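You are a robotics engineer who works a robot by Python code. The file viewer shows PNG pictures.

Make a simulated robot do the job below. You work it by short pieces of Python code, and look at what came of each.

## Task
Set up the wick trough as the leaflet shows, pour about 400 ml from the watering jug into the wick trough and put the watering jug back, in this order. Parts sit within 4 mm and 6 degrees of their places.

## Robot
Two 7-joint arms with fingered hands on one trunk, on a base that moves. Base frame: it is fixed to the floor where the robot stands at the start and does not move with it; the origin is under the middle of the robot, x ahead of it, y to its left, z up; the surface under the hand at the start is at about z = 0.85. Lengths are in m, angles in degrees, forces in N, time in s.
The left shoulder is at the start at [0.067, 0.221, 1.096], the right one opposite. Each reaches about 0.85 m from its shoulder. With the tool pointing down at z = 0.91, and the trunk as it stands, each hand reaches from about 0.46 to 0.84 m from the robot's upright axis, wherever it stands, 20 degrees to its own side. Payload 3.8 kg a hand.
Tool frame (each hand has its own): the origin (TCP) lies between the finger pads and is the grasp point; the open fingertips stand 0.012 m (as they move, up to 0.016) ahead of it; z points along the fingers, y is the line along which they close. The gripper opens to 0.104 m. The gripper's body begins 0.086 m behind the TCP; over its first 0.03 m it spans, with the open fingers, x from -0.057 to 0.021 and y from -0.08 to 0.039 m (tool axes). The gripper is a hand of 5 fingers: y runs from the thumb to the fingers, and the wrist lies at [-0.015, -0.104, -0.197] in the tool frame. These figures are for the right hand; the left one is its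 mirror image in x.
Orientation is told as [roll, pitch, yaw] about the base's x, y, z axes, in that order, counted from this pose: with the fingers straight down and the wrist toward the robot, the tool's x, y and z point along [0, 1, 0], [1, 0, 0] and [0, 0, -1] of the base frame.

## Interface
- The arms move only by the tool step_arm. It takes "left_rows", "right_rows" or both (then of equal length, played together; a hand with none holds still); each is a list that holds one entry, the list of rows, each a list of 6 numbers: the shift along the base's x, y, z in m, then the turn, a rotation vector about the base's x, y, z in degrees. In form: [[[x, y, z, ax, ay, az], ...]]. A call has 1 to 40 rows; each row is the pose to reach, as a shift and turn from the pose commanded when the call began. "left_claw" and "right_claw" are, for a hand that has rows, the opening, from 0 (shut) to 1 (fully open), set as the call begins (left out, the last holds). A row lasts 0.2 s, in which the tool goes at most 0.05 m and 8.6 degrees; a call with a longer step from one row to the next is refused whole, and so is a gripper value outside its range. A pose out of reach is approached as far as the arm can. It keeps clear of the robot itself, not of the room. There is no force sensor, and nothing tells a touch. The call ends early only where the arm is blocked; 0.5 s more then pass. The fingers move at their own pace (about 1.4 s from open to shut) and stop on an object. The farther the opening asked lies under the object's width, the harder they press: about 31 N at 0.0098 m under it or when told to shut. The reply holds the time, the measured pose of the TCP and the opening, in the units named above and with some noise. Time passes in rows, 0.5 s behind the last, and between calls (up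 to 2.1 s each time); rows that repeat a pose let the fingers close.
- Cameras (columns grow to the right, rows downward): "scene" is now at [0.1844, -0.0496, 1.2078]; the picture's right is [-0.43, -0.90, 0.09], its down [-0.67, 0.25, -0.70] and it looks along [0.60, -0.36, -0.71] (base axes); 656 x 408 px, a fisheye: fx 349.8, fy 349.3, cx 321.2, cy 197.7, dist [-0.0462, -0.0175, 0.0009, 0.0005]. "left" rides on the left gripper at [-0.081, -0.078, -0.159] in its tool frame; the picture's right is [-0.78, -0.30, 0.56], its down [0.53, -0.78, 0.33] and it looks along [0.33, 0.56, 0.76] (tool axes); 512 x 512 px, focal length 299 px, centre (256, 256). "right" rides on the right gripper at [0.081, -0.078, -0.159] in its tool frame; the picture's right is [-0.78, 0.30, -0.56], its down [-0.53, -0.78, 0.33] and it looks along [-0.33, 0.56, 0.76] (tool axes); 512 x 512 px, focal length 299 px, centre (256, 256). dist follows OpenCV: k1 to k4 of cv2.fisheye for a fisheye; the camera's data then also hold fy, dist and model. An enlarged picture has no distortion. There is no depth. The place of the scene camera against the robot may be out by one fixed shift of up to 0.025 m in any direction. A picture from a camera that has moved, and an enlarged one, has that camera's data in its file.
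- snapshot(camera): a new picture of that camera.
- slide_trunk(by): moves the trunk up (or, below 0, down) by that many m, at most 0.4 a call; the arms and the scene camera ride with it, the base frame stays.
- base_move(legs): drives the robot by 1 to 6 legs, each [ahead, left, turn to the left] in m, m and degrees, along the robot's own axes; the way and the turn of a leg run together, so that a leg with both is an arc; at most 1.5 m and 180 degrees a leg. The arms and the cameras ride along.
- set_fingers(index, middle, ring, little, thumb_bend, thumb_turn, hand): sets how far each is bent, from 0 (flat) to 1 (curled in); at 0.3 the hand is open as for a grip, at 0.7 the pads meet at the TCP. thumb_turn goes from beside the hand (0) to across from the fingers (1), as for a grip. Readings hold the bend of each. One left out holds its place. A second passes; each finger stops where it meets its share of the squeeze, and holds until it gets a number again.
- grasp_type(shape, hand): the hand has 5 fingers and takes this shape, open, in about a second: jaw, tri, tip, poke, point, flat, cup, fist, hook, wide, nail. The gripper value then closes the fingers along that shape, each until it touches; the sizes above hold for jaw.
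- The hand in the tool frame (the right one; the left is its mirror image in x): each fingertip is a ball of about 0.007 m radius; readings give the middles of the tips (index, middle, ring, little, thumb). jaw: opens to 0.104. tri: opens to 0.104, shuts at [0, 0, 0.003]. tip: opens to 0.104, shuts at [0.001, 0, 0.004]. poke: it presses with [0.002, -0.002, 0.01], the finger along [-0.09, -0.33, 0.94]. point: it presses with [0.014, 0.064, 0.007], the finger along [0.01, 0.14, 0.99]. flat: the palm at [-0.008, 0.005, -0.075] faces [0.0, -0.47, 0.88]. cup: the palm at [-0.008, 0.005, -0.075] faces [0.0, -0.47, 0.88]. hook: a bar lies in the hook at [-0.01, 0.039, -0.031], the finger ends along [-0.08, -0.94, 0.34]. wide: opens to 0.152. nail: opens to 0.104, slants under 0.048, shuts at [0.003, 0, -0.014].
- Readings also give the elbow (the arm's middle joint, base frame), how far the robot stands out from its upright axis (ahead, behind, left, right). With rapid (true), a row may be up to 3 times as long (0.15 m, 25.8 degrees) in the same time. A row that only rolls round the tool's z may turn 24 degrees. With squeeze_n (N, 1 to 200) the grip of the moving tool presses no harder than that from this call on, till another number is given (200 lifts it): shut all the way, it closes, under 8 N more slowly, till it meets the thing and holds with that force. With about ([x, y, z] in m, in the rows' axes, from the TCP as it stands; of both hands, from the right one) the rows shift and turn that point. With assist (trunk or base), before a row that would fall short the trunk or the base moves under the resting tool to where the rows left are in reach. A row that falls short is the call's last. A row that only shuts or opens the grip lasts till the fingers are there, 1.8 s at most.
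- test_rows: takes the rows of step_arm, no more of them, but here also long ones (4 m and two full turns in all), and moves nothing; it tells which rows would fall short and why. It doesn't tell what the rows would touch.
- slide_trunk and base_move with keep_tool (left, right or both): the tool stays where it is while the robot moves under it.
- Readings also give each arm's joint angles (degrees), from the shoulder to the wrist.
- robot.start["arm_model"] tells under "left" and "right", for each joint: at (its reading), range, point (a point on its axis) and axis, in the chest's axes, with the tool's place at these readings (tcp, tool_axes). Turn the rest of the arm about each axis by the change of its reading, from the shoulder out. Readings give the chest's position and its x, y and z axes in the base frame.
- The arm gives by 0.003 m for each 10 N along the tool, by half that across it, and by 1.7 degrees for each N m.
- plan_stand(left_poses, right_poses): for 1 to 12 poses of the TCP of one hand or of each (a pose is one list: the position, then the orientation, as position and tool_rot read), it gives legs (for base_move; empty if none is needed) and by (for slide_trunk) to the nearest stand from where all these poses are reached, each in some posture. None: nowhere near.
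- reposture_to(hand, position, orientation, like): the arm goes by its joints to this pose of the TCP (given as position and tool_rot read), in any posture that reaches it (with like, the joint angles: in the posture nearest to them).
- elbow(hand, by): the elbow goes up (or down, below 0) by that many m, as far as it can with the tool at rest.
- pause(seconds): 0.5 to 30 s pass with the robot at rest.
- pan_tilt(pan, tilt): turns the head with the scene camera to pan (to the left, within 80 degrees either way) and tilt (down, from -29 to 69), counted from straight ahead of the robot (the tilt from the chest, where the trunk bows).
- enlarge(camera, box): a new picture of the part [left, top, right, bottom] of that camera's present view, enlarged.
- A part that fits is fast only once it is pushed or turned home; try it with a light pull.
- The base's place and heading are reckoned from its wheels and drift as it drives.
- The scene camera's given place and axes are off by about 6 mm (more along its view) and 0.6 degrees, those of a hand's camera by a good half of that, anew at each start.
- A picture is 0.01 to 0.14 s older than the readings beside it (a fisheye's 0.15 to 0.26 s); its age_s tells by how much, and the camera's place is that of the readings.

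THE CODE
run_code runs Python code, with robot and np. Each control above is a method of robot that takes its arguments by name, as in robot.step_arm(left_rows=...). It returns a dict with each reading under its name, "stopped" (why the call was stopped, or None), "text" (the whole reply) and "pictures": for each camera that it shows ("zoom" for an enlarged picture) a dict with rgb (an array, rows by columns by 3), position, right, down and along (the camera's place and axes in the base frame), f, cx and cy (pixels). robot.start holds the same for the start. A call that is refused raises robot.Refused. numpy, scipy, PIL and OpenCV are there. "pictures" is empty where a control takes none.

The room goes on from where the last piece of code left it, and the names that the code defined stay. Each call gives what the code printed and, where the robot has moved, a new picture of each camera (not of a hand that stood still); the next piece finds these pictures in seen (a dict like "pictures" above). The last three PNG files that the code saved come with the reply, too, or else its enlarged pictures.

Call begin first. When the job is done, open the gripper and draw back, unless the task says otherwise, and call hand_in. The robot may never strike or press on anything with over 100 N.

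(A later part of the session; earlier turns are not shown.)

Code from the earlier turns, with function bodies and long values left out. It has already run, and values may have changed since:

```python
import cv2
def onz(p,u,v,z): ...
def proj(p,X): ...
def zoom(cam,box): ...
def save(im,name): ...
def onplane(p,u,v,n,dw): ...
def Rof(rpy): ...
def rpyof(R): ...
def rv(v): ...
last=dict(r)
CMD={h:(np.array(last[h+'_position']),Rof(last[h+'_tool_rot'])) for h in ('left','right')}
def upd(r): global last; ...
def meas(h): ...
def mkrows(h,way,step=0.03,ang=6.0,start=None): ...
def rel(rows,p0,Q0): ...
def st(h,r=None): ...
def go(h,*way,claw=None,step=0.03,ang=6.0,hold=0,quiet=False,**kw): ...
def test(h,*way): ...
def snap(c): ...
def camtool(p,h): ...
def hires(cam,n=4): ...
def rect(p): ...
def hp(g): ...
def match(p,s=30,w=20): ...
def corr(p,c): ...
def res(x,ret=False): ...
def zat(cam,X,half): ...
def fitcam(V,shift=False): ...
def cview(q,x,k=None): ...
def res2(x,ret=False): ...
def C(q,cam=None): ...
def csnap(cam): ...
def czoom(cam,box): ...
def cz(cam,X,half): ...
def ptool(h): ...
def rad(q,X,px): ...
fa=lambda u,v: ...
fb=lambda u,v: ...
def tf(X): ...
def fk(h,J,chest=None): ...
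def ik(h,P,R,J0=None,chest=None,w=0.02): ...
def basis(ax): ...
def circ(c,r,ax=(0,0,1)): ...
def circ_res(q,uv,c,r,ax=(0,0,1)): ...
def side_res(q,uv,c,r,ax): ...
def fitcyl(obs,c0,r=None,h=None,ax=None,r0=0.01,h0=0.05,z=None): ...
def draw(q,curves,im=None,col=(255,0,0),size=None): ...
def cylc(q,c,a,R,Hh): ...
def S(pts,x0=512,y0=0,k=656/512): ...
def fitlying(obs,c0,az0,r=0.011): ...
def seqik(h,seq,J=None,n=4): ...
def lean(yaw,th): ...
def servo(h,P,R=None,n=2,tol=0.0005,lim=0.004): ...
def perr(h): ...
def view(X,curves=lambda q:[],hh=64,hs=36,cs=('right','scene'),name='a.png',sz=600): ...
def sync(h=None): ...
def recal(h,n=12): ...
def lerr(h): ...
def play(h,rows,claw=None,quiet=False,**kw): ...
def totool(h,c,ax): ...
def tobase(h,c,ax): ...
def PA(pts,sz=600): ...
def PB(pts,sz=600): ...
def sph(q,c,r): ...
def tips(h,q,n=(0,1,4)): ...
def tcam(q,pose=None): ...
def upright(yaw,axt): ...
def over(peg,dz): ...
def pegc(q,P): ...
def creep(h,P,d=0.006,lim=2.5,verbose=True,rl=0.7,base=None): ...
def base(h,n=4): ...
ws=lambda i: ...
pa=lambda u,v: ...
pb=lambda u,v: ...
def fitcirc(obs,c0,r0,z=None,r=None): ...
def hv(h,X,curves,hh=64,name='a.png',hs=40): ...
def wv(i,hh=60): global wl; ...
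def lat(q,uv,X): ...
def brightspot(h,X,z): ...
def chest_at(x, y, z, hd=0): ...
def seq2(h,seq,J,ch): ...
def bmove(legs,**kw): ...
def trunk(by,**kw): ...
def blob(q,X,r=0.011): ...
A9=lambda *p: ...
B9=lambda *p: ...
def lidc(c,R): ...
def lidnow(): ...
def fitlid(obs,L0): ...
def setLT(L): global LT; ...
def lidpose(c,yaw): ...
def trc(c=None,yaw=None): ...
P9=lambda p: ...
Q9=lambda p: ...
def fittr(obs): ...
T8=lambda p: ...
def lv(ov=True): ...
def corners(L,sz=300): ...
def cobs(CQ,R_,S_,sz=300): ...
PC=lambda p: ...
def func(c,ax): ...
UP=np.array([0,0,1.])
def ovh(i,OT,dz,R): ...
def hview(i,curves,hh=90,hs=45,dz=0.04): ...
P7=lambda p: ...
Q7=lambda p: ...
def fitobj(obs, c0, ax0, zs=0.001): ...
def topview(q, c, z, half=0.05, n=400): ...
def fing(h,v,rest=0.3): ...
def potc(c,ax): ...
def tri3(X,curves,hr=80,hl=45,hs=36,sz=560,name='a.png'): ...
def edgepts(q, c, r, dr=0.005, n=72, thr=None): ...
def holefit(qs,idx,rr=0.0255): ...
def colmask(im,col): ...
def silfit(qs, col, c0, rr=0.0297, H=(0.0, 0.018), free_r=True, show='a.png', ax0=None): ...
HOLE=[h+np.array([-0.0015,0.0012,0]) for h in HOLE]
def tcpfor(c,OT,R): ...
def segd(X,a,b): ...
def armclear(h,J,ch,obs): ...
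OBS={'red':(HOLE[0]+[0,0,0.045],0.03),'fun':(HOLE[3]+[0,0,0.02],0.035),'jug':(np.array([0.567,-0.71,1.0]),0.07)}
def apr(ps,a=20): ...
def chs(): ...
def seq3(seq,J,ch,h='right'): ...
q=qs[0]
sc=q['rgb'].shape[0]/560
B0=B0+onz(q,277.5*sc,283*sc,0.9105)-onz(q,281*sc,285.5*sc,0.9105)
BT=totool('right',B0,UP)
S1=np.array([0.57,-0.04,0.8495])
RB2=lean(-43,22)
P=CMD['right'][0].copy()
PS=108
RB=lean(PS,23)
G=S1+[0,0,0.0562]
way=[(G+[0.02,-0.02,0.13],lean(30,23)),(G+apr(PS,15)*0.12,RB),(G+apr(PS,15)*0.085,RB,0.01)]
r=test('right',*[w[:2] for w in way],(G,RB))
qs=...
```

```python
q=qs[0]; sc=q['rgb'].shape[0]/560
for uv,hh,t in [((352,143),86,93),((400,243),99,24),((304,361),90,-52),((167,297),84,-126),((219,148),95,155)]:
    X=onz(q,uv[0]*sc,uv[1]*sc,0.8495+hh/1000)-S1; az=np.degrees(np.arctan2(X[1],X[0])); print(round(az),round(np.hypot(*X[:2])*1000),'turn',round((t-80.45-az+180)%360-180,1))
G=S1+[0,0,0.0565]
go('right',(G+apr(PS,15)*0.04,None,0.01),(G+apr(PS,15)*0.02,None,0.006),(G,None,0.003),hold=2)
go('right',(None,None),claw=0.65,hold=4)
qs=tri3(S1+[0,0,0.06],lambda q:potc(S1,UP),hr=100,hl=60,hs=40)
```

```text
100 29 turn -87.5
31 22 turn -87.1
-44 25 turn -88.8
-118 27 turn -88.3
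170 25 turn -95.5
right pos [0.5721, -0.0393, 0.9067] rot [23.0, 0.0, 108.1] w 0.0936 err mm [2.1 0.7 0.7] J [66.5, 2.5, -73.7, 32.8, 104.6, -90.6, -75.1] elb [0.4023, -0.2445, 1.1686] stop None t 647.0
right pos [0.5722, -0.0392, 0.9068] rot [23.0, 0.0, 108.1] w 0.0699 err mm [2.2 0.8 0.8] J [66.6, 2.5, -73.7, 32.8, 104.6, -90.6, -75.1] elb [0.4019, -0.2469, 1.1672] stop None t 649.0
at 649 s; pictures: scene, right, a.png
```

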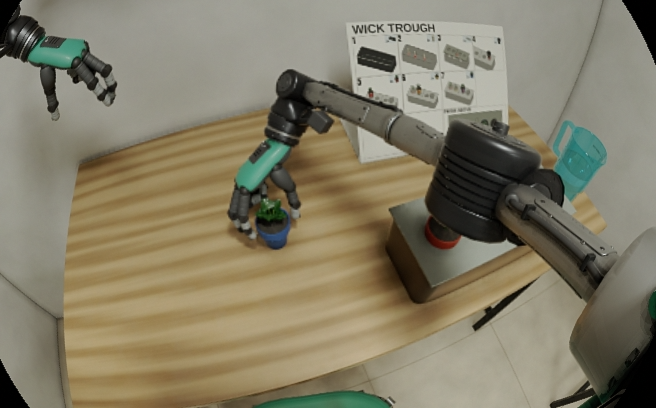

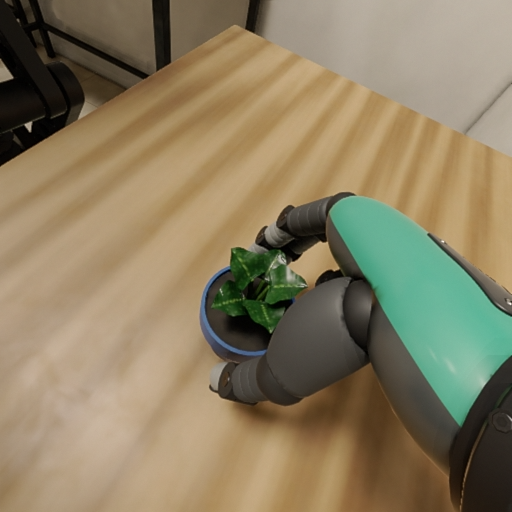

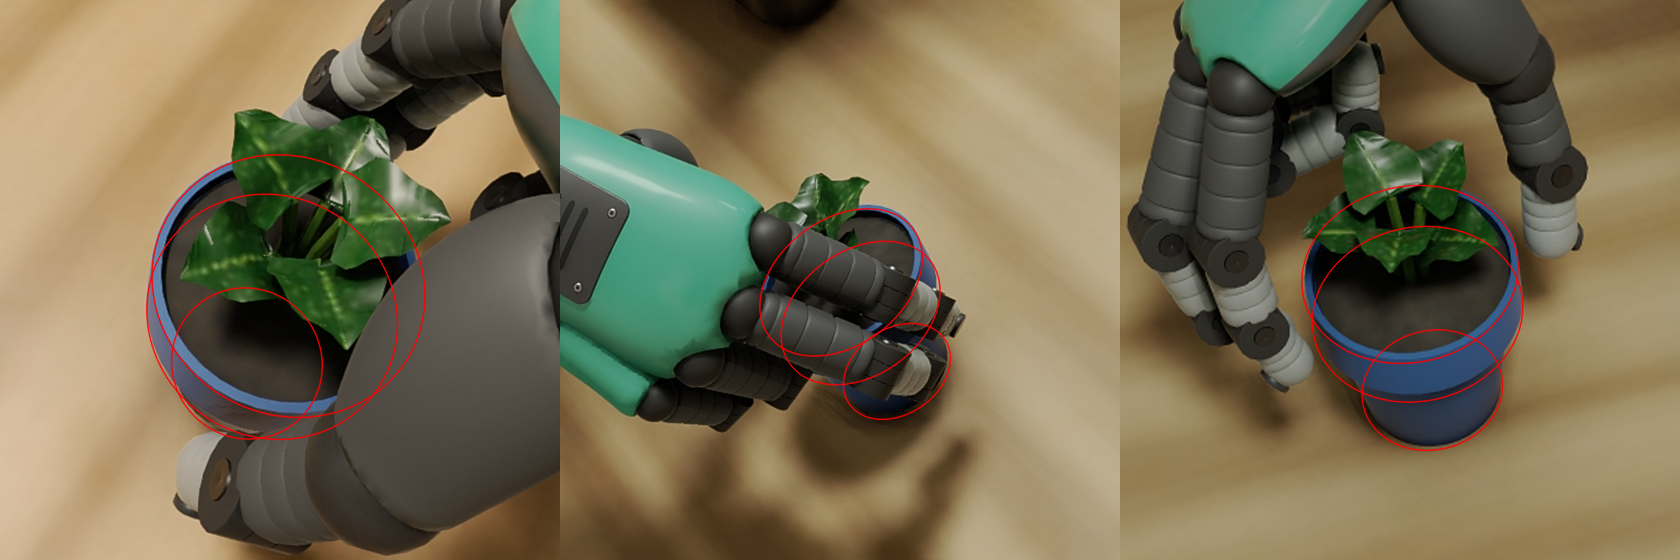

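```python
go('right',(None,None),claw=0.0,hold=7,squeeze_n=12)
BT=totool('right',S1,UP); R3=lean(19.5,23)
if 0.045<last['right_width']<0.062:
    go('right',(CMD['right'][0]+[0,0,0.02],None),step=0.005,hold=1)
    way=[(CMD['right'][0]+[0,0,0.15],CMD['right'][1],0.015),((0.60,-0.16,1.11),lean(55,23)),((0.61,-0.42,1.11),R3),(ovh(2,BT,0.08,R3),R3),(ovh(2,BT,0.02,R3),R3,0.01)]
    r=test('right',*[w[:2] for w in way],(ovh(2,BT,-0.045,R3),R3))
    seq3([w[:2] for w in way],np.array(last['right_joint angles']),chs())
    if 'every row' in r['text']:
        go('right',*way,step=0.02,ang=4.5,hold=2)
        wl=[((0.70,-0.06,1.17),[0,0,-92])]
        r2=test('left',*wl)
        if 'every row' in r2['text']: go('left',*wl,hold=1)
        upd(robot.pan_tilt(pan=-45,tilt=50))
        c,ax=tobase('right',*BT)
        qs=tri3(HOLE[2]+[0,0,0.04],lambda q:potc(c,ax)+[circ(HOLE[2],0.0255)],hr=100,hl=48,hs=40)
        holefit(qs,[2])
```

```text
right pos [0.5721, -0.0392, 0.9067] rot [23.0, -0.1, 108.1] w 0.0512 err mm [2.1 0.8 0.7] J [66.5, 2.5, -73.7, 32.8, 104.6, -90.6, -75.1] elb [0.4019, -0.2469, 1.1672] stop None t 651.6
right pos [0.5703, -0.0401, 0.9266] rot [22.9, 0.1, 108.1] w 0.0512 err mm [ 0.3 -0.1  0.6] J [67.2, 5.3, -72.7, 38.7, 104.7, -91.4, -71.4] elb [0.4033, -0.2606, 1.1724] stop None t 652.8
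every row is in reach
right fingertips at the last pose, as now bent (base frame): [[0.53, -0.453, 0.966], [0.536, -0.467, 0.959], [0.517, -0.519, 1.017], [0.52, -0.531, 1.017], [0.469, -0.483, 0.964]]
   [ 0.57  -0.04   1.076] [ 23.   0. 108.] [ 81.  13. -76.  55. 118. -96. -56.] 0 18.7 {'red': 0.109, 'fun': 0.261, 'jug': 0.362, 'yel': 0.113}
   [ 0.6  -0.16  1.11] [23.  0. 55.] [ 78.  51. -72.  89. 113. -68. -15.] 0 24.5 {'red': 0.16, 'fun': 0.23, 'jug': 0.285, 'yel': 0.141}
   [ 0.61 -0.42  1.11] [23.  0. 19.] [ 74.  79. -69.  85. 117. -62. -13.] 0 46.9 {'red': 0.182, 'fun': 0.176, 'jug': 0.196, 'yel': 0.152}
   [ 0.504 -0.472  1.091] [23.  0. 19.] [ 70. 101. -75.  99. 130. -58. -26.] 0 34.2 {'red': 0.23, 'fun': 0.139, 'jug': 0.156, 'yel': 0.161}
   [ 0.504 -0.472  1.031] [23.  0. 19.] [ 67.  99. -82.  97. 133. -51. -33.] 0 31.2 {'red': 0.203, 'fun': 0.079, 'jug': 0.118, 'yel': 0.125}
right pos [0.5053, -0.472, 1.0308] rot [22.9, 0.2, 19.3] w 0.0513 err mm [ 1.7 -0.3 -0.2] J [50.5, 99.4, -66.9, 97.0, 136.3, -48.9, -35.2] elb [0.1223, -0.5537, 1.3072] stop None t 663.2
every row is in reach
left fingertips at the last pose, as now bent (base frame): [[0.689, -0.116, 1.165], [0.706, -0.116, 1.165], [0.725, -0.054, 1.224], [0.736, -0.053, 1.231], [0.702, -0.002, 1.167]]
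left pos [0.6983, -0.0613, 1.1691] rot [0.2, 0.2, -91.9] w 0.0964 err mm [-1.7 -1.3 -0.9] J [92.9, 5.1, -70.3, 37.1, 106.6, -84.1, -59.5] elb [0.4265, 0.1801, 1.3013] stop None t 666.2
left 2 25 [-0.2 -3.6] 0.027 [-1.3 -1. ]
scene 2 37 [0.1 0.3] 0.0256 [0.  0.4]
at 668 s; pictures: scene, right, left, a.png
```

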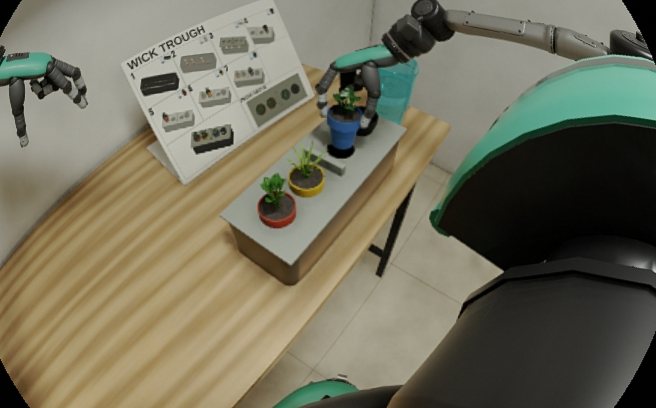

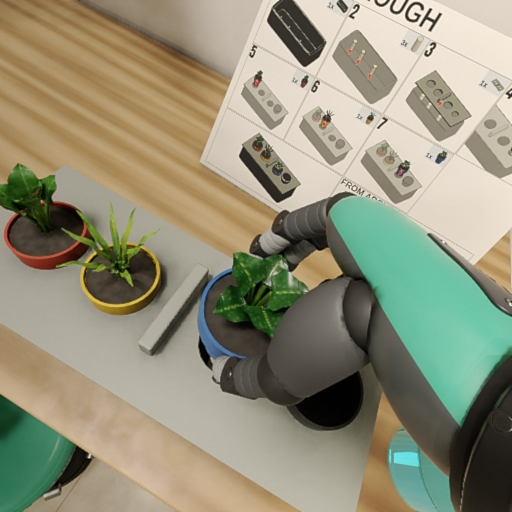

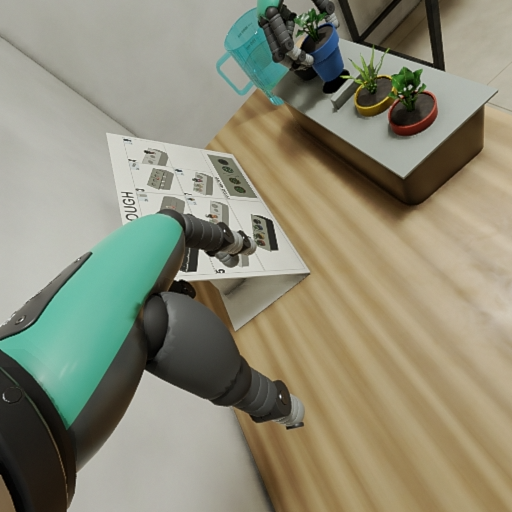

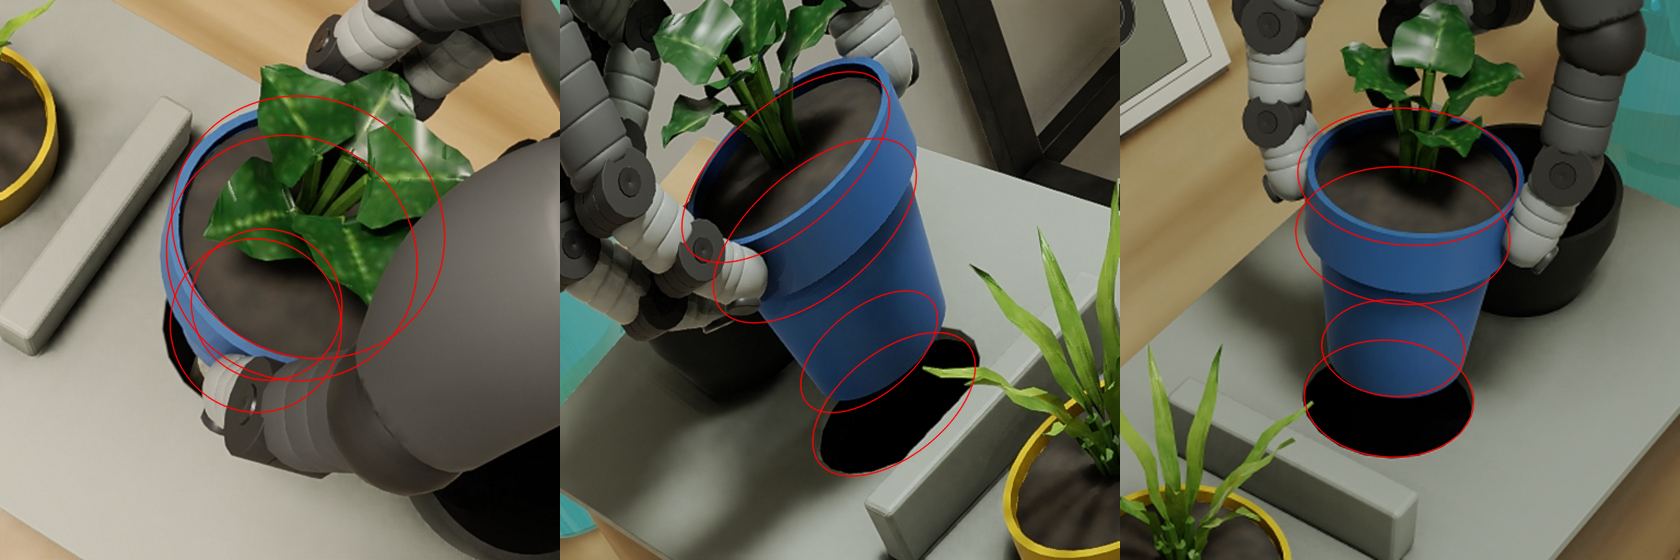

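```python
R3=lean(19.5,20); BT=(R3.T@np.array([0.0008,-0.0003,-0.0565]),R3.T@UP)
go('right',(ovh(2,BT,0.014,R3),R3),step=0.004,ang=1.5,hold=2)
go('right',(ovh(2,BT,0.009,R3),R3),hold=1,quiet=True); go('right',(ovh(2,BT,0.004,R3),R3),hold=1,quiet=True)
B=base('right',3); print(B)
ok=creep('right',ovh(2,BT,-0.026,R3),d=0.006,base=B,rl=0.8)
c,ax=tobase('right',*BT)
qs=tri3(HOLE[2]+[0.005,-0.025,0.03],lambda q:potc(c,ax)[1:],hr=110,hl=48,hs=40)
```

```text
right pos [0.5032, -0.4708, 1.0247] rot [19.8, 0.3, 19.3] w 0.0506 err mm [ 0.4  0.6 -0.3] J [50.1, 100.5, -67.1, 99.7, 133.0, -45.9, -33.9] elb [0.1215, -0.5525, 1.3124] stop None t 668.4
[ 0.0004  0.0006 -0.0003  0.0007  0.      0.0003 -0.1706  0.2074 -0.1249]
   [ 0.5028 -0.4714  1.009 ] de [-0.3  0.9  0. ] dr [-0.05 -0.02 -0.05] w 0.0506
   [ 0.5028 -0.4714  1.003 ] de [ 0.8 -0.1  0.9] dr [-0.04 -0.03  0.08] w 0.051
   [ 0.5028 -0.4714  0.997 ] de [-0.3 -0.3 -0. ] dr [ 0.02 -0.02 -0.02] w 0.051
   [ 0.5028 -0.4714  0.991 ] de [-0.1 -1.5 -0.4] dr [-0.19 -0.01 -0.06] w 0.051
   [ 0.5028 -0.4714  0.985 ] de [ 1.1 -1.2 -0.5] dr [-0.07 -0.02  0.  ] w 0.051
at 672 s; pictures: scene, right, a.png
```

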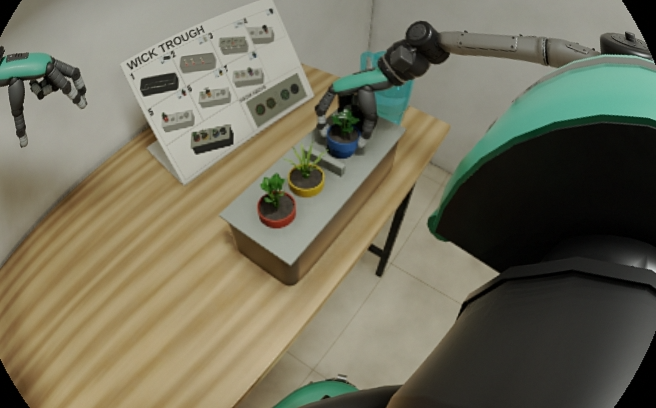

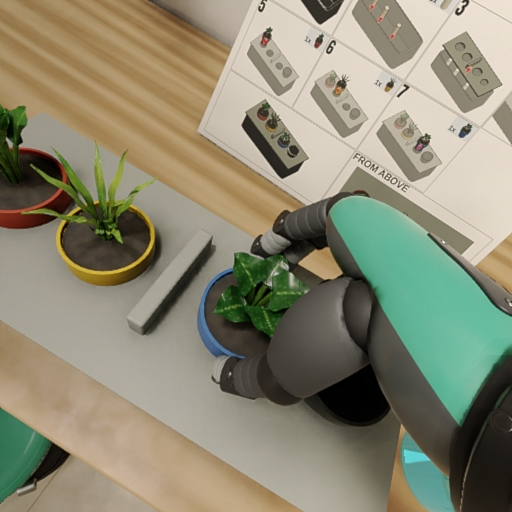

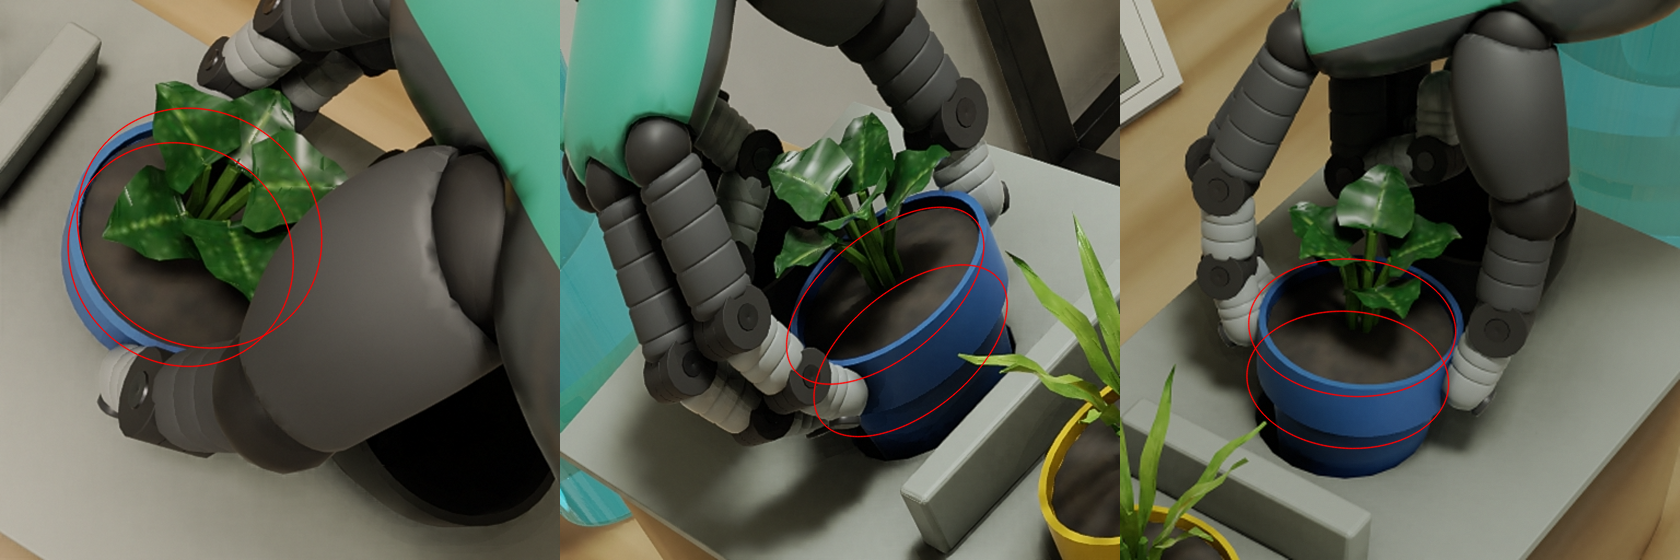

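```python
sh=rv([0,0,19.5])@np.array([0.002,-0.001,0]); BT=(BT[0]-R3.T@sh,BT[1])
go('right',(ovh(2,BT,-0.026,R3),R3),hold=2,quiet=True)
ok=creep('right',ovh(2,BT,-0.038,R3),d=0.003,base=B,rl=0.6,lim=2.3)
c,ax=tobase('right',*BT)
qs=tri3(HOLE[2]+[0.005,-0.025,0.03],lambda q:[circ(HOLE[3]+[0,0,0.036],0.03)],hr=110,hl=48,hs=40)
```

```text
[ 0.505  -0.4716  0.982 ] de [1.1 0.1 0.3] dr [-0.01 -0.03  0.01] w 0.051
   [ 0.505  -0.4716  0.979 ] de [0.6 0.1 0.9] dr [-0.04 -0.01  0.  ] w 0.051
   [ 0.505  -0.4716  0.976 ] de [ 0.1 -0.8  0. ] dr [-0.07  0.04 -0.01] w 0.0509
   [ 0.505  -0.4716  0.973 ] de [-0.3  0.8  1.3] dr [-0.07 -0.07 -0.01] w 0.0509
at 675 s; pictures: scene, right, a.png
```

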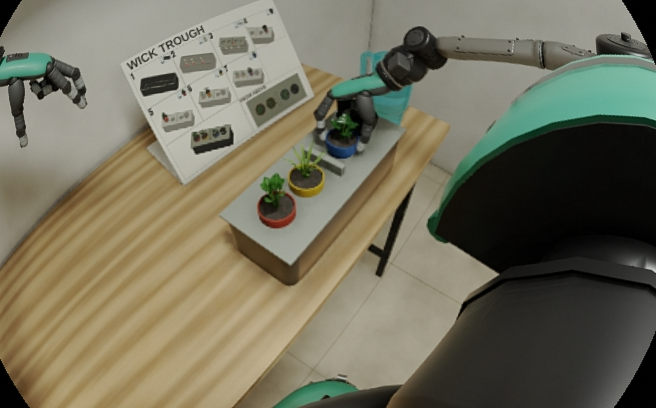

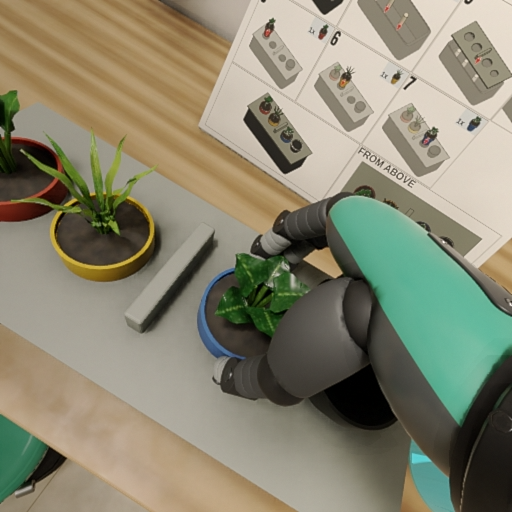

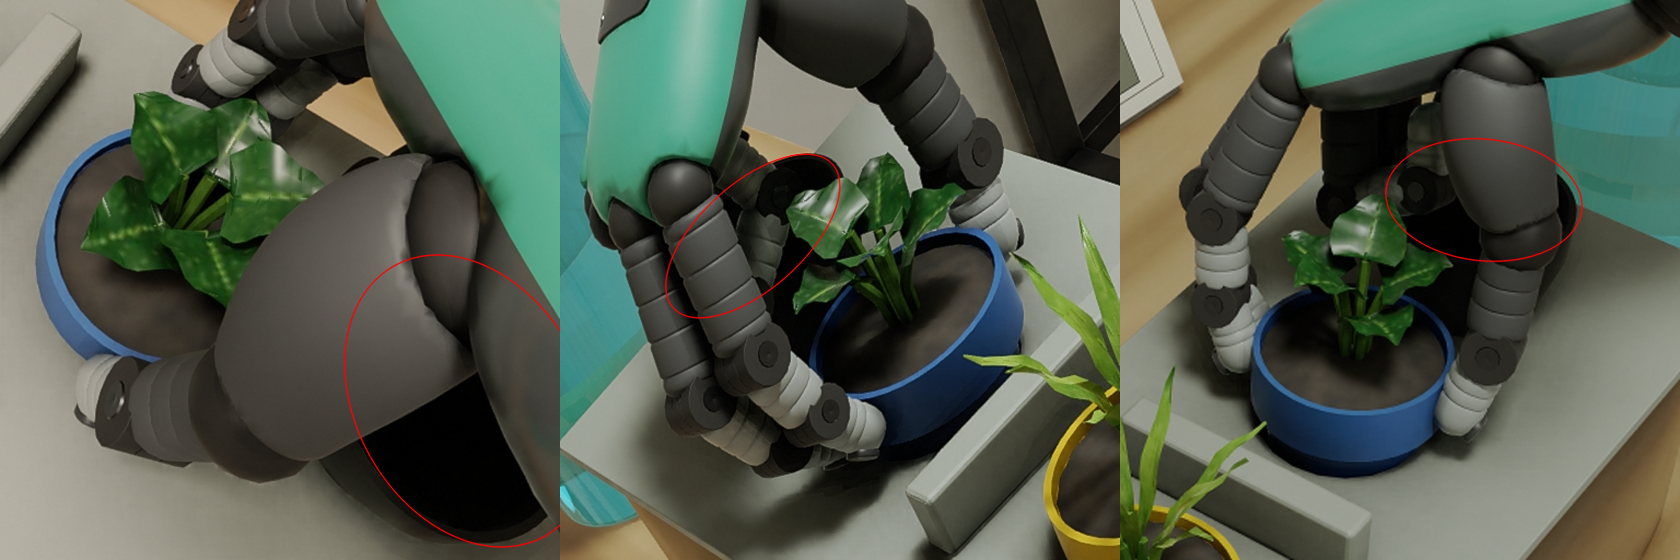

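```python
ok=creep('right',ovh(2,BT,-0.040,R3),d=0.002,base=B,rl=0.6,lim=2.3)
go('right',(None,None),claw=0.66,hold=5)
qs=tri3(HOLE[2]+[0.005,-0.025,0.03],lambda q:[],hr=110,hl=48,hs=40,name='b.png')
P=CMD['right'][0].copy()
go('right',(P+[0,0,0.004],None),claw=0.8,hold=3,quiet=True)
go('right',(P+apr(19.5,10)*0.03,None,0.005),(P+apr(19.5,12)*0.13,None,0.012),hold=2)
qs=tri3(HOLE[2]+[0.005,-0.025,0.02],lambda q:[circ(HOLE[3]+[0,0,0.036],0.03),circ(HOLE[2]+[0,0,0.018],0.029)],hr=100,hl=48,hs=40)
```

```text
[ 0.505  -0.4716  0.971 ] de [ 0.2 -0.4  0.8] dr [ 0.02 -0.11 -0.09] w 0.0509
right pos [0.5059, -0.4715, 0.9719] rot [19.8, 0.2, 19.3] w 0.0705 err mm [0.9 0.1 0.9] J [47.5, 95.8, -71.4, 95.7, 135.4, -40.9, -40.2] elb [0.1396, -0.556, 1.2931] stop None t 678.1
right pos [0.5135, -0.4958, 1.0982] rot [19.8, 0.2, 19.3] w 0.0846 err mm [-0.6  1.3  0. ] J [53.1, 100.5, -58.3, 94.3, 131.2, -58.4, -29.4] elb [0.1202, -0.5514, 1.3123] stop None t 682.5
at 683 s; pictures: scene, right, b.png, a.png
```

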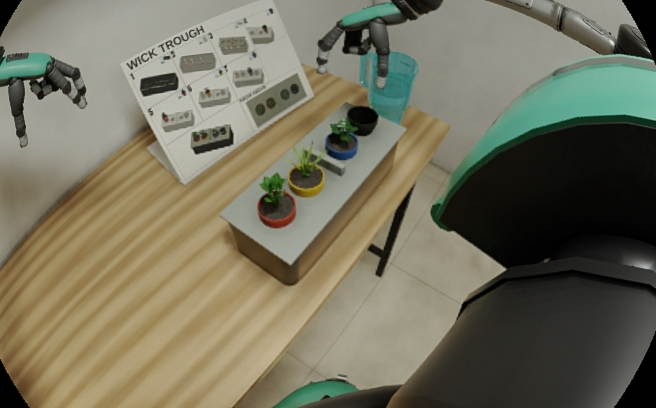

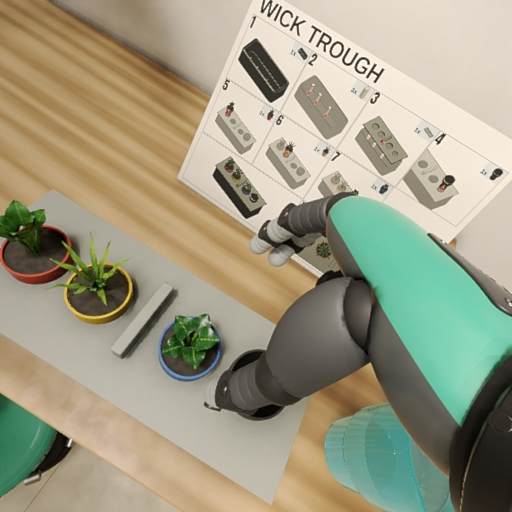

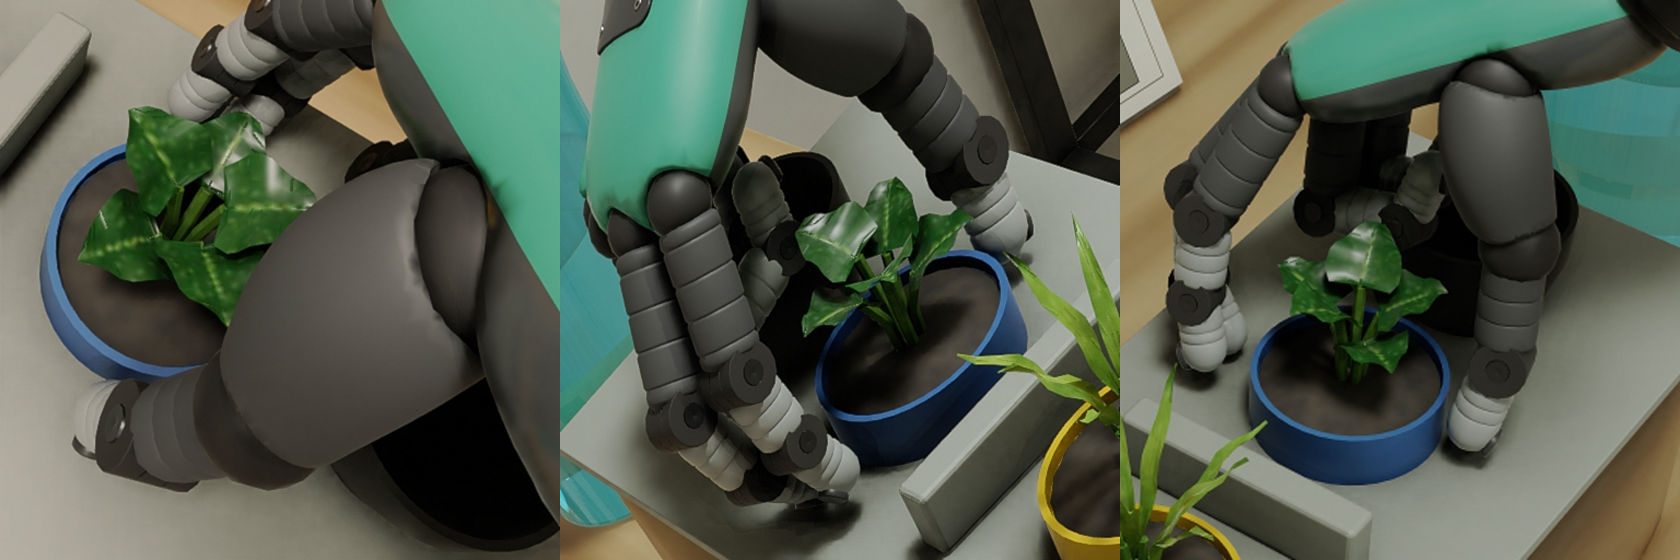

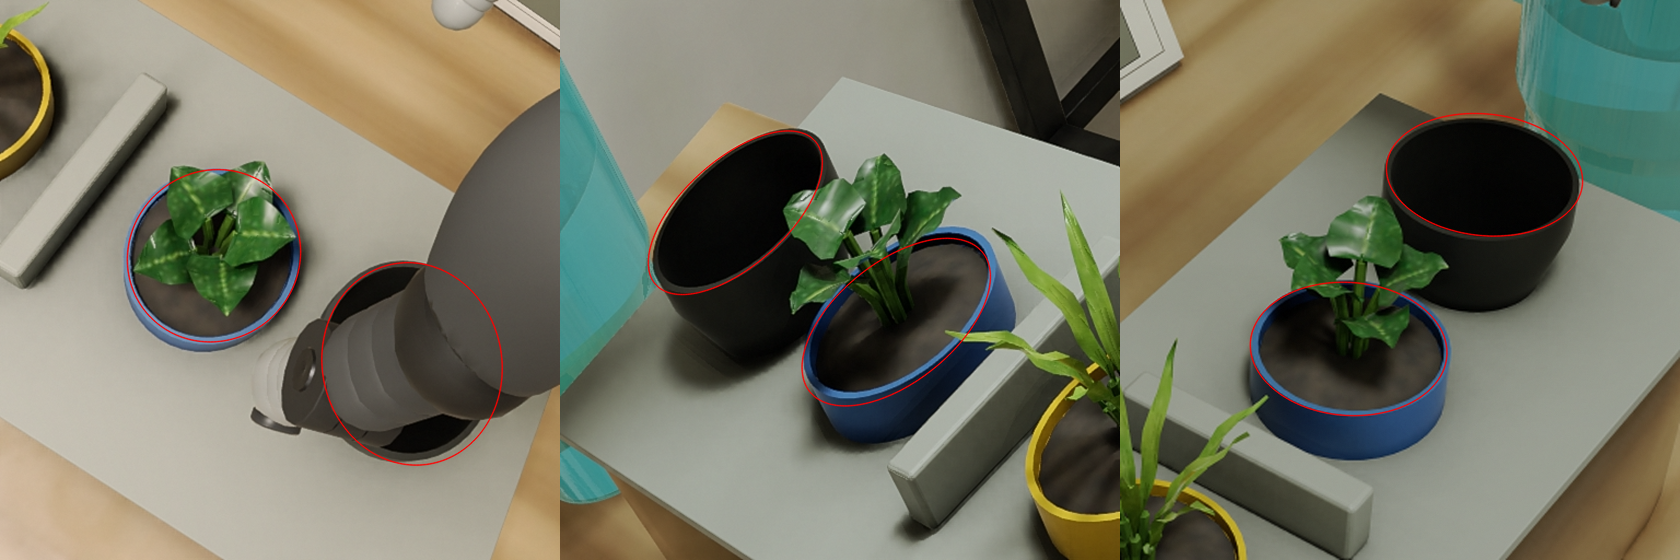

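```python
way=[((0.56,-0.66,1.20),lean(5,25))]
r=test('right',*way)
if 'every row' in r['text']: go('right',*way,hold=2)
LC=(HOLE[1]+HOLE[2])/2
a=tcam(cz('right',LC,150)); b=cz('scene',LC,95); l=tcam(cz('left',LC,130))
cv=[circ(HOLE[i]+[0,0,0.018],0.029) for i in range(3)]+[circ(HOLE[3]+[0,0,0.036],0.03)]
save(np.hstack([draw(q,cv,cv2.resize(q['rgb'],(640,640),interpolation=cv2.INTER_CUBIC)) for q in (a,l,b)]),'a.png')
JC=np.array([0.567,-0.710,0.8495])
jb=cz('scene',JC+[0,0,0.1],50); save(jb['rgb'],'b.png')
```

```text
every row is in reach
right fingertips at the last pose, as now bent (base frame): [[0.609, -0.646, 1.2], [0.61, -0.661, 1.193], [0.558, -0.706, 1.241], [0.557, -0.719, 1.241], [0.511, -0.663, 1.198]]
right pos [0.5614, -0.6602, 1.2031] rot [24.8, 0.1, 5.0] w 0.0846 err mm [ 1.4 -0.2  3.1] J [86.5, 69.5, -47.2, 31.1, 98.0, -94.7, -32.5] elb [0.2546, -0.5253, 1.2976] stop None t 684.6
at 685 s; pictures: scene, right, a.png, b.png
```

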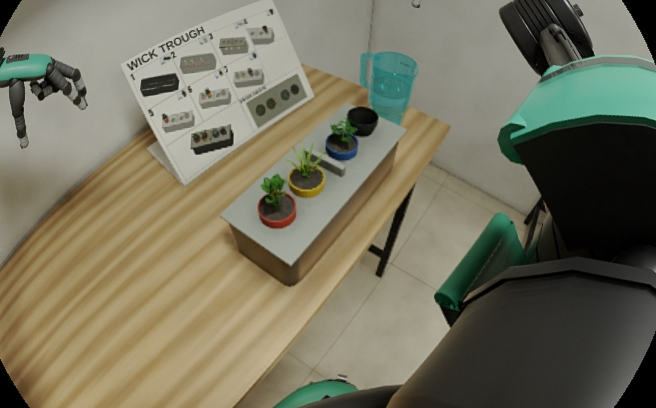

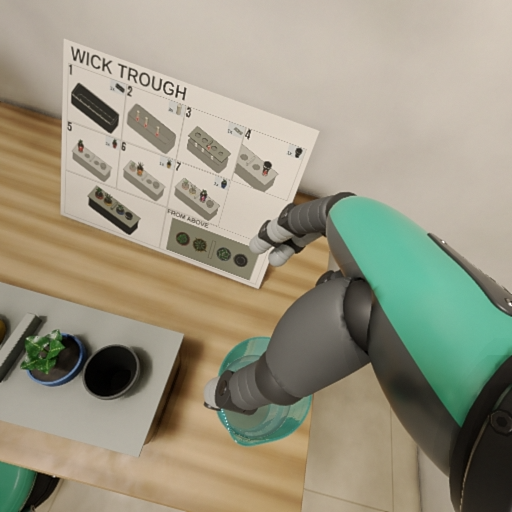

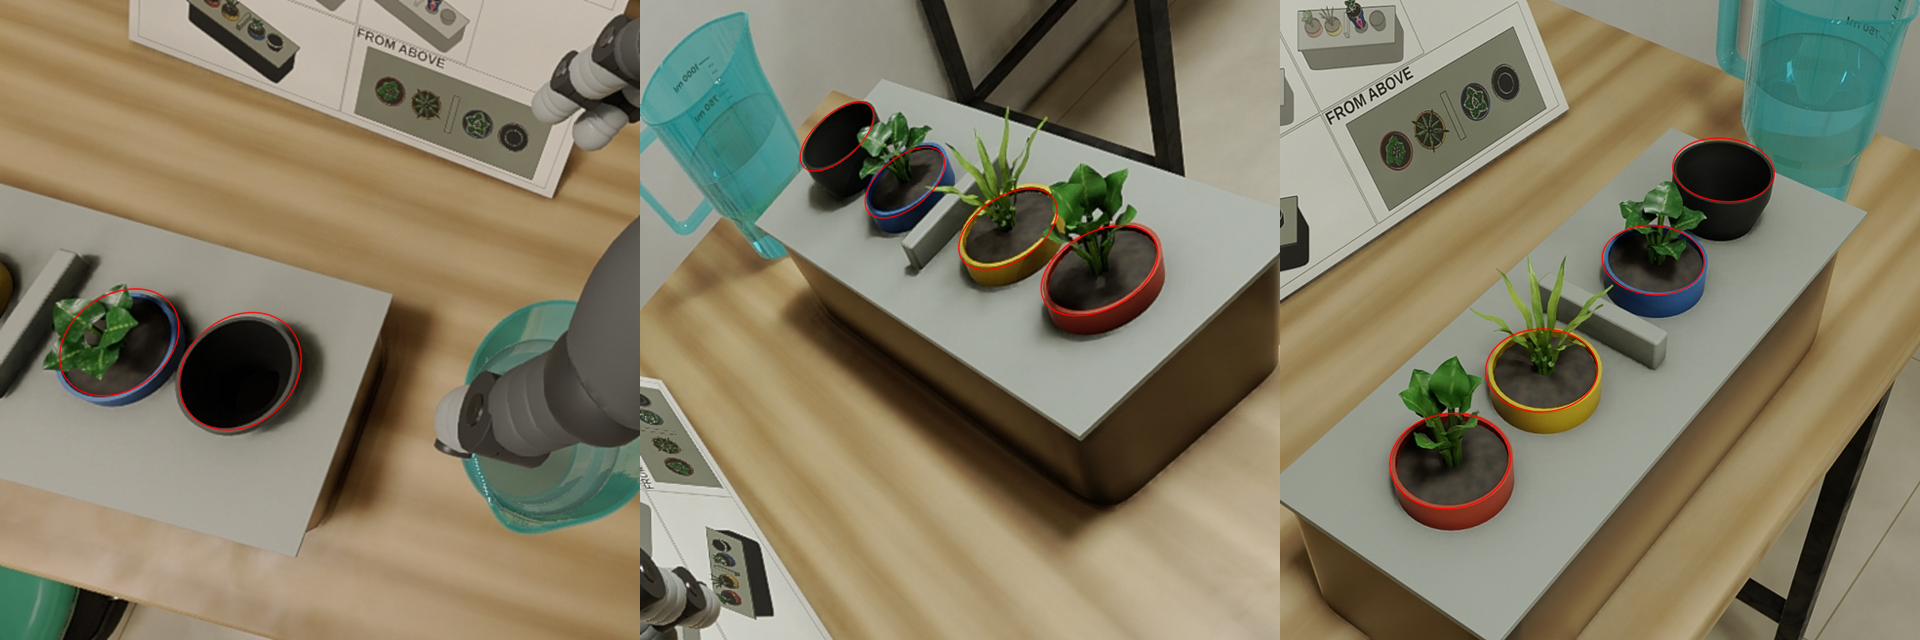

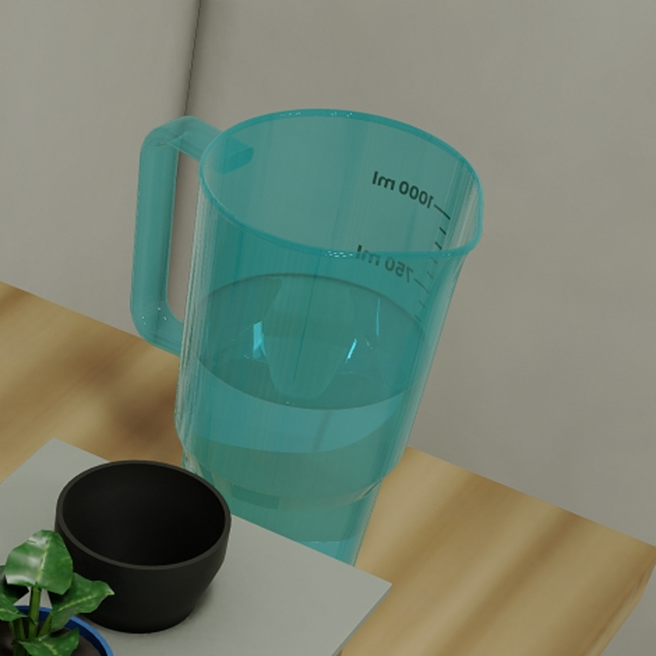

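```python
print(robot.start['stands out'],last['stands out'])
ims=[];LQ=[]
for pn,tl in [(0,69),(-80,55)]:
    upd(robot.pan_tilt(pan=pn,tilt=tl)); q=csnap('scene'); LQ.append(q)
    im=cv2.resize(q['rgb'],(1312,816),interpolation=cv2.INTER_CUBIC)
    ims.append(im)
save(ims[0],'a.png'); save(ims[1],'b.png')
```

```text
[0.617, 0.316, 0.302, 0.54] [0.653, 0.376, 0.332, 0.79]
at 688 s; pictures: scene, a.png, b.png
```

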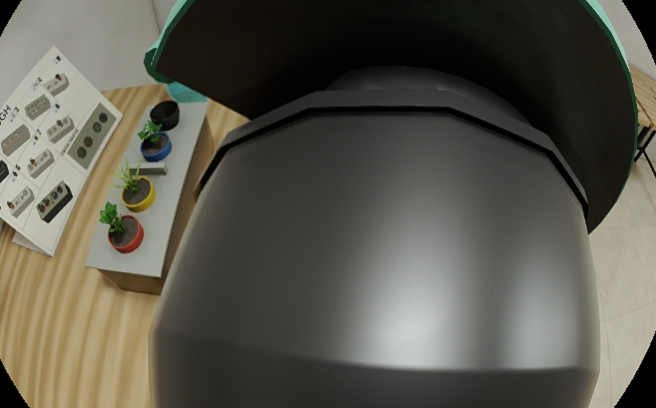

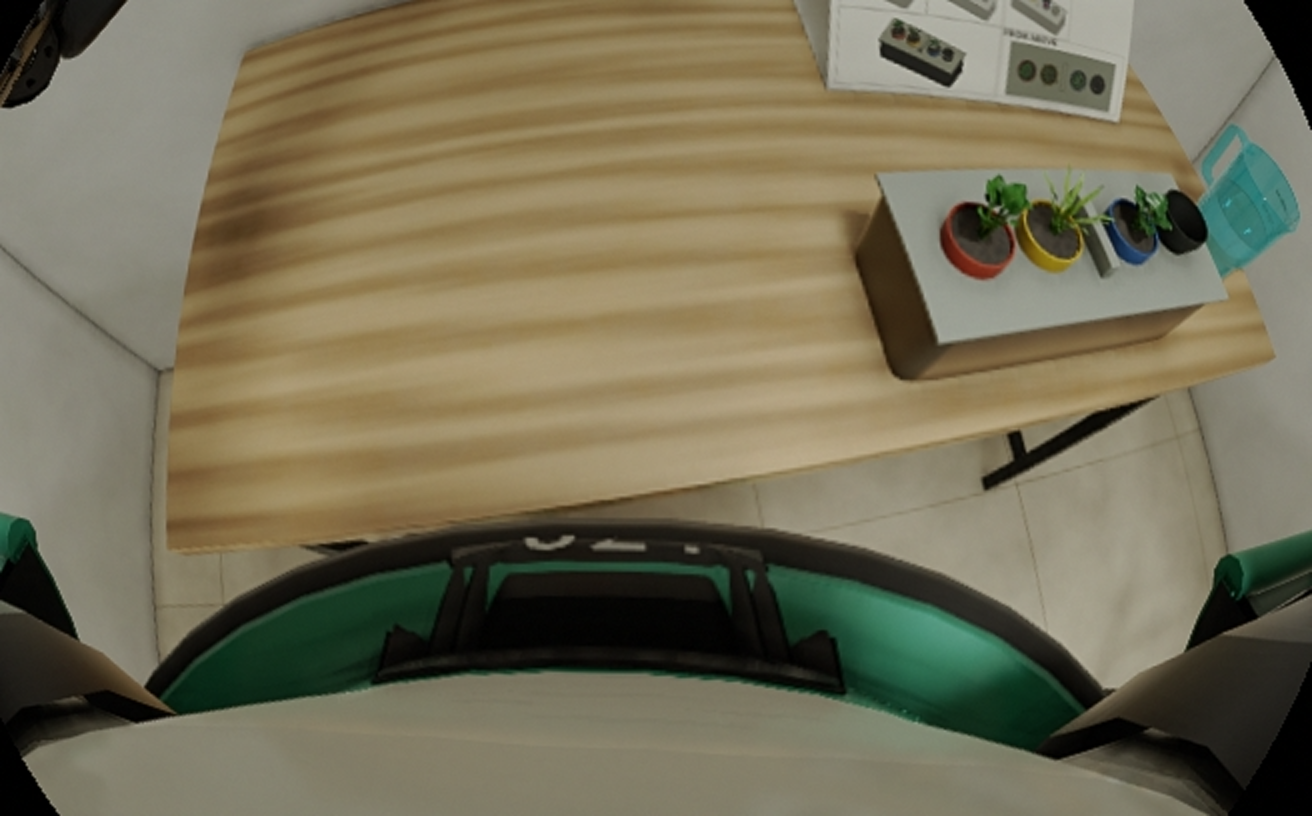

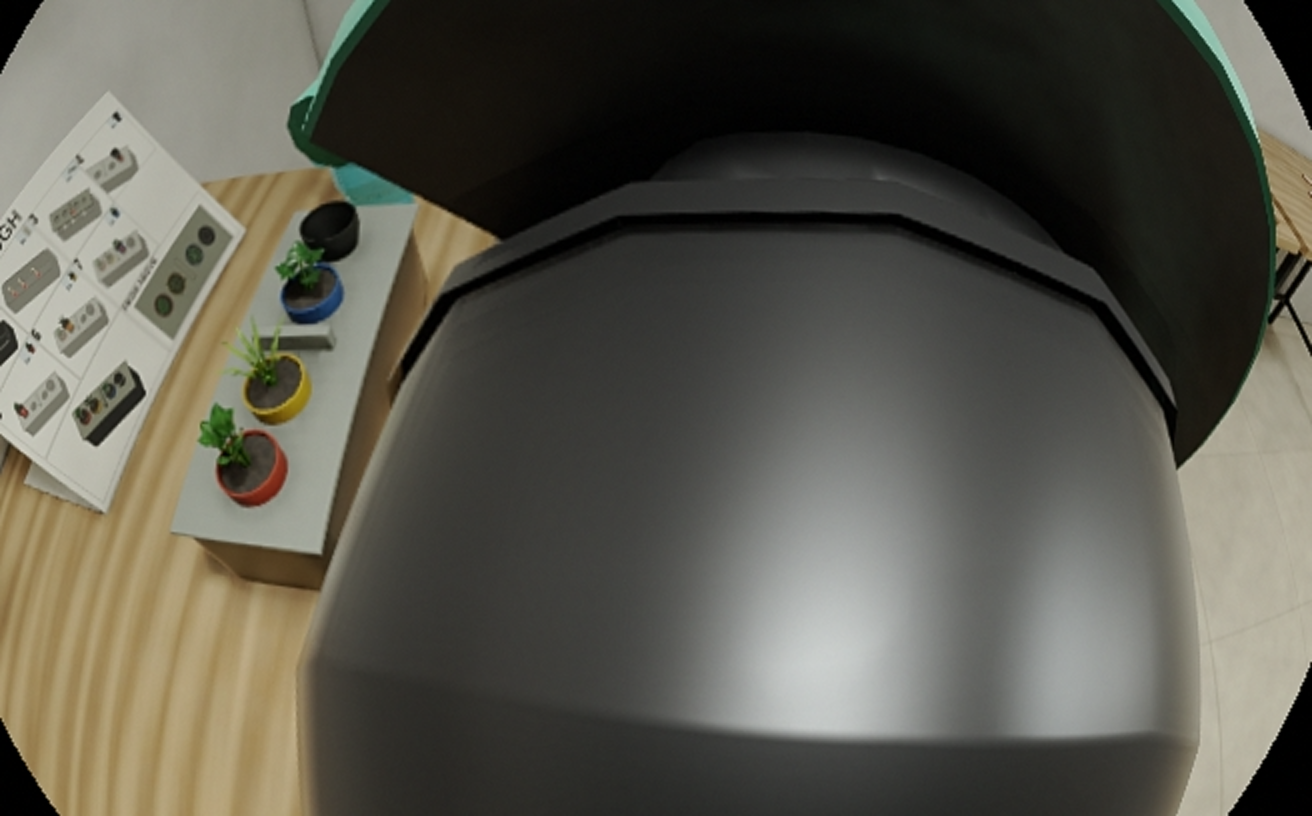

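View around.png

```text
The path around.png is not an absolute path, it should start with `/`. Maybe you meant /around.png?
```

```python
upd(robot.pan_tilt(pan=-50,tilt=35))
RQ=[]
for P,R in [((0.36,-0.70,1.15),lean(100,10)),((0.40,-0.72,1.18),lean(-60,0))]:
    way=[(P,R)]
    r=test('right',*way)
    if 'every row' in r['text']:
        go('right',*way,hold=2); RQ.append(tcam(csnap('right')))
def grid(q,z,im,xs=np.arange(-0.6,1.21,0.2),ys=np.arange(-1.8,0.41,0.2),col=(255,0,0)):
    sc=im.shape[0]/q['rgb'].shape[0]
    for x in xs:
        for y in ys:
            X=np.array([x,y,z])
            if (X-q['position'])@q['along']<0.2: continue
            uv=proj(q,X)[0]*sc
            if 0<uv[0]<im.shape[1] and 0<uv[1]<im.shape[0]:
                cv2.circle(im,tuple(uv.astype(int)),2,col,-1); cv2.putText(im,'%.1f,%.1f'%(x,y),tuple(uv.astype(int)+3),0,0.35,col,1)
    return im
save(np.hstack([grid(q,0,cv2.resize(q['rgb'],(900,900),interpolation=cv2.INTER_CUBIC)) for q in RQ]),'a.png')
```

```text
right hand would fall short: row 2, 3, 4, 5, 6, 7, 8, 9, 10, 11, 12 (row 2: the arm is stretched; short by 0.007 m and 3.0 degrees; the last pose is in reach with the trunk moved by 0.05 m; with assist the robot looks for a place from which the rows are in reach)
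right fingertips at the last pose, as now bent (base frame): [[0.343, -0.653, 1.148], [0.359, -0.65, 1.145], [0.396, -0.701, 1.201], [0.408, -0.7, 1.205], [0.369, -0.749, 1.147]]
every row is in reach
right fingertips at the last pose, as now bent (base frame): [[0.433, -0.758, 1.176], [0.418, -0.766, 1.176], [0.376, -0.726, 1.236], [0.365, -0.73, 1.242], [0.376, -0.676, 1.177]]
right pos [0.4007, -0.7213, 1.181] rot [0.0, -0.1, -60.0] w 0.0846 err mm [ 0.7 -1.3  1. ] J [55.1, 123.6, -56.9, 101.6, 81.1, -62.0, 51.2] elb [0.0302, -0.5166, 1.3811] stop None t 692.3
at 692 s; pictures: scene, right, a.png
```

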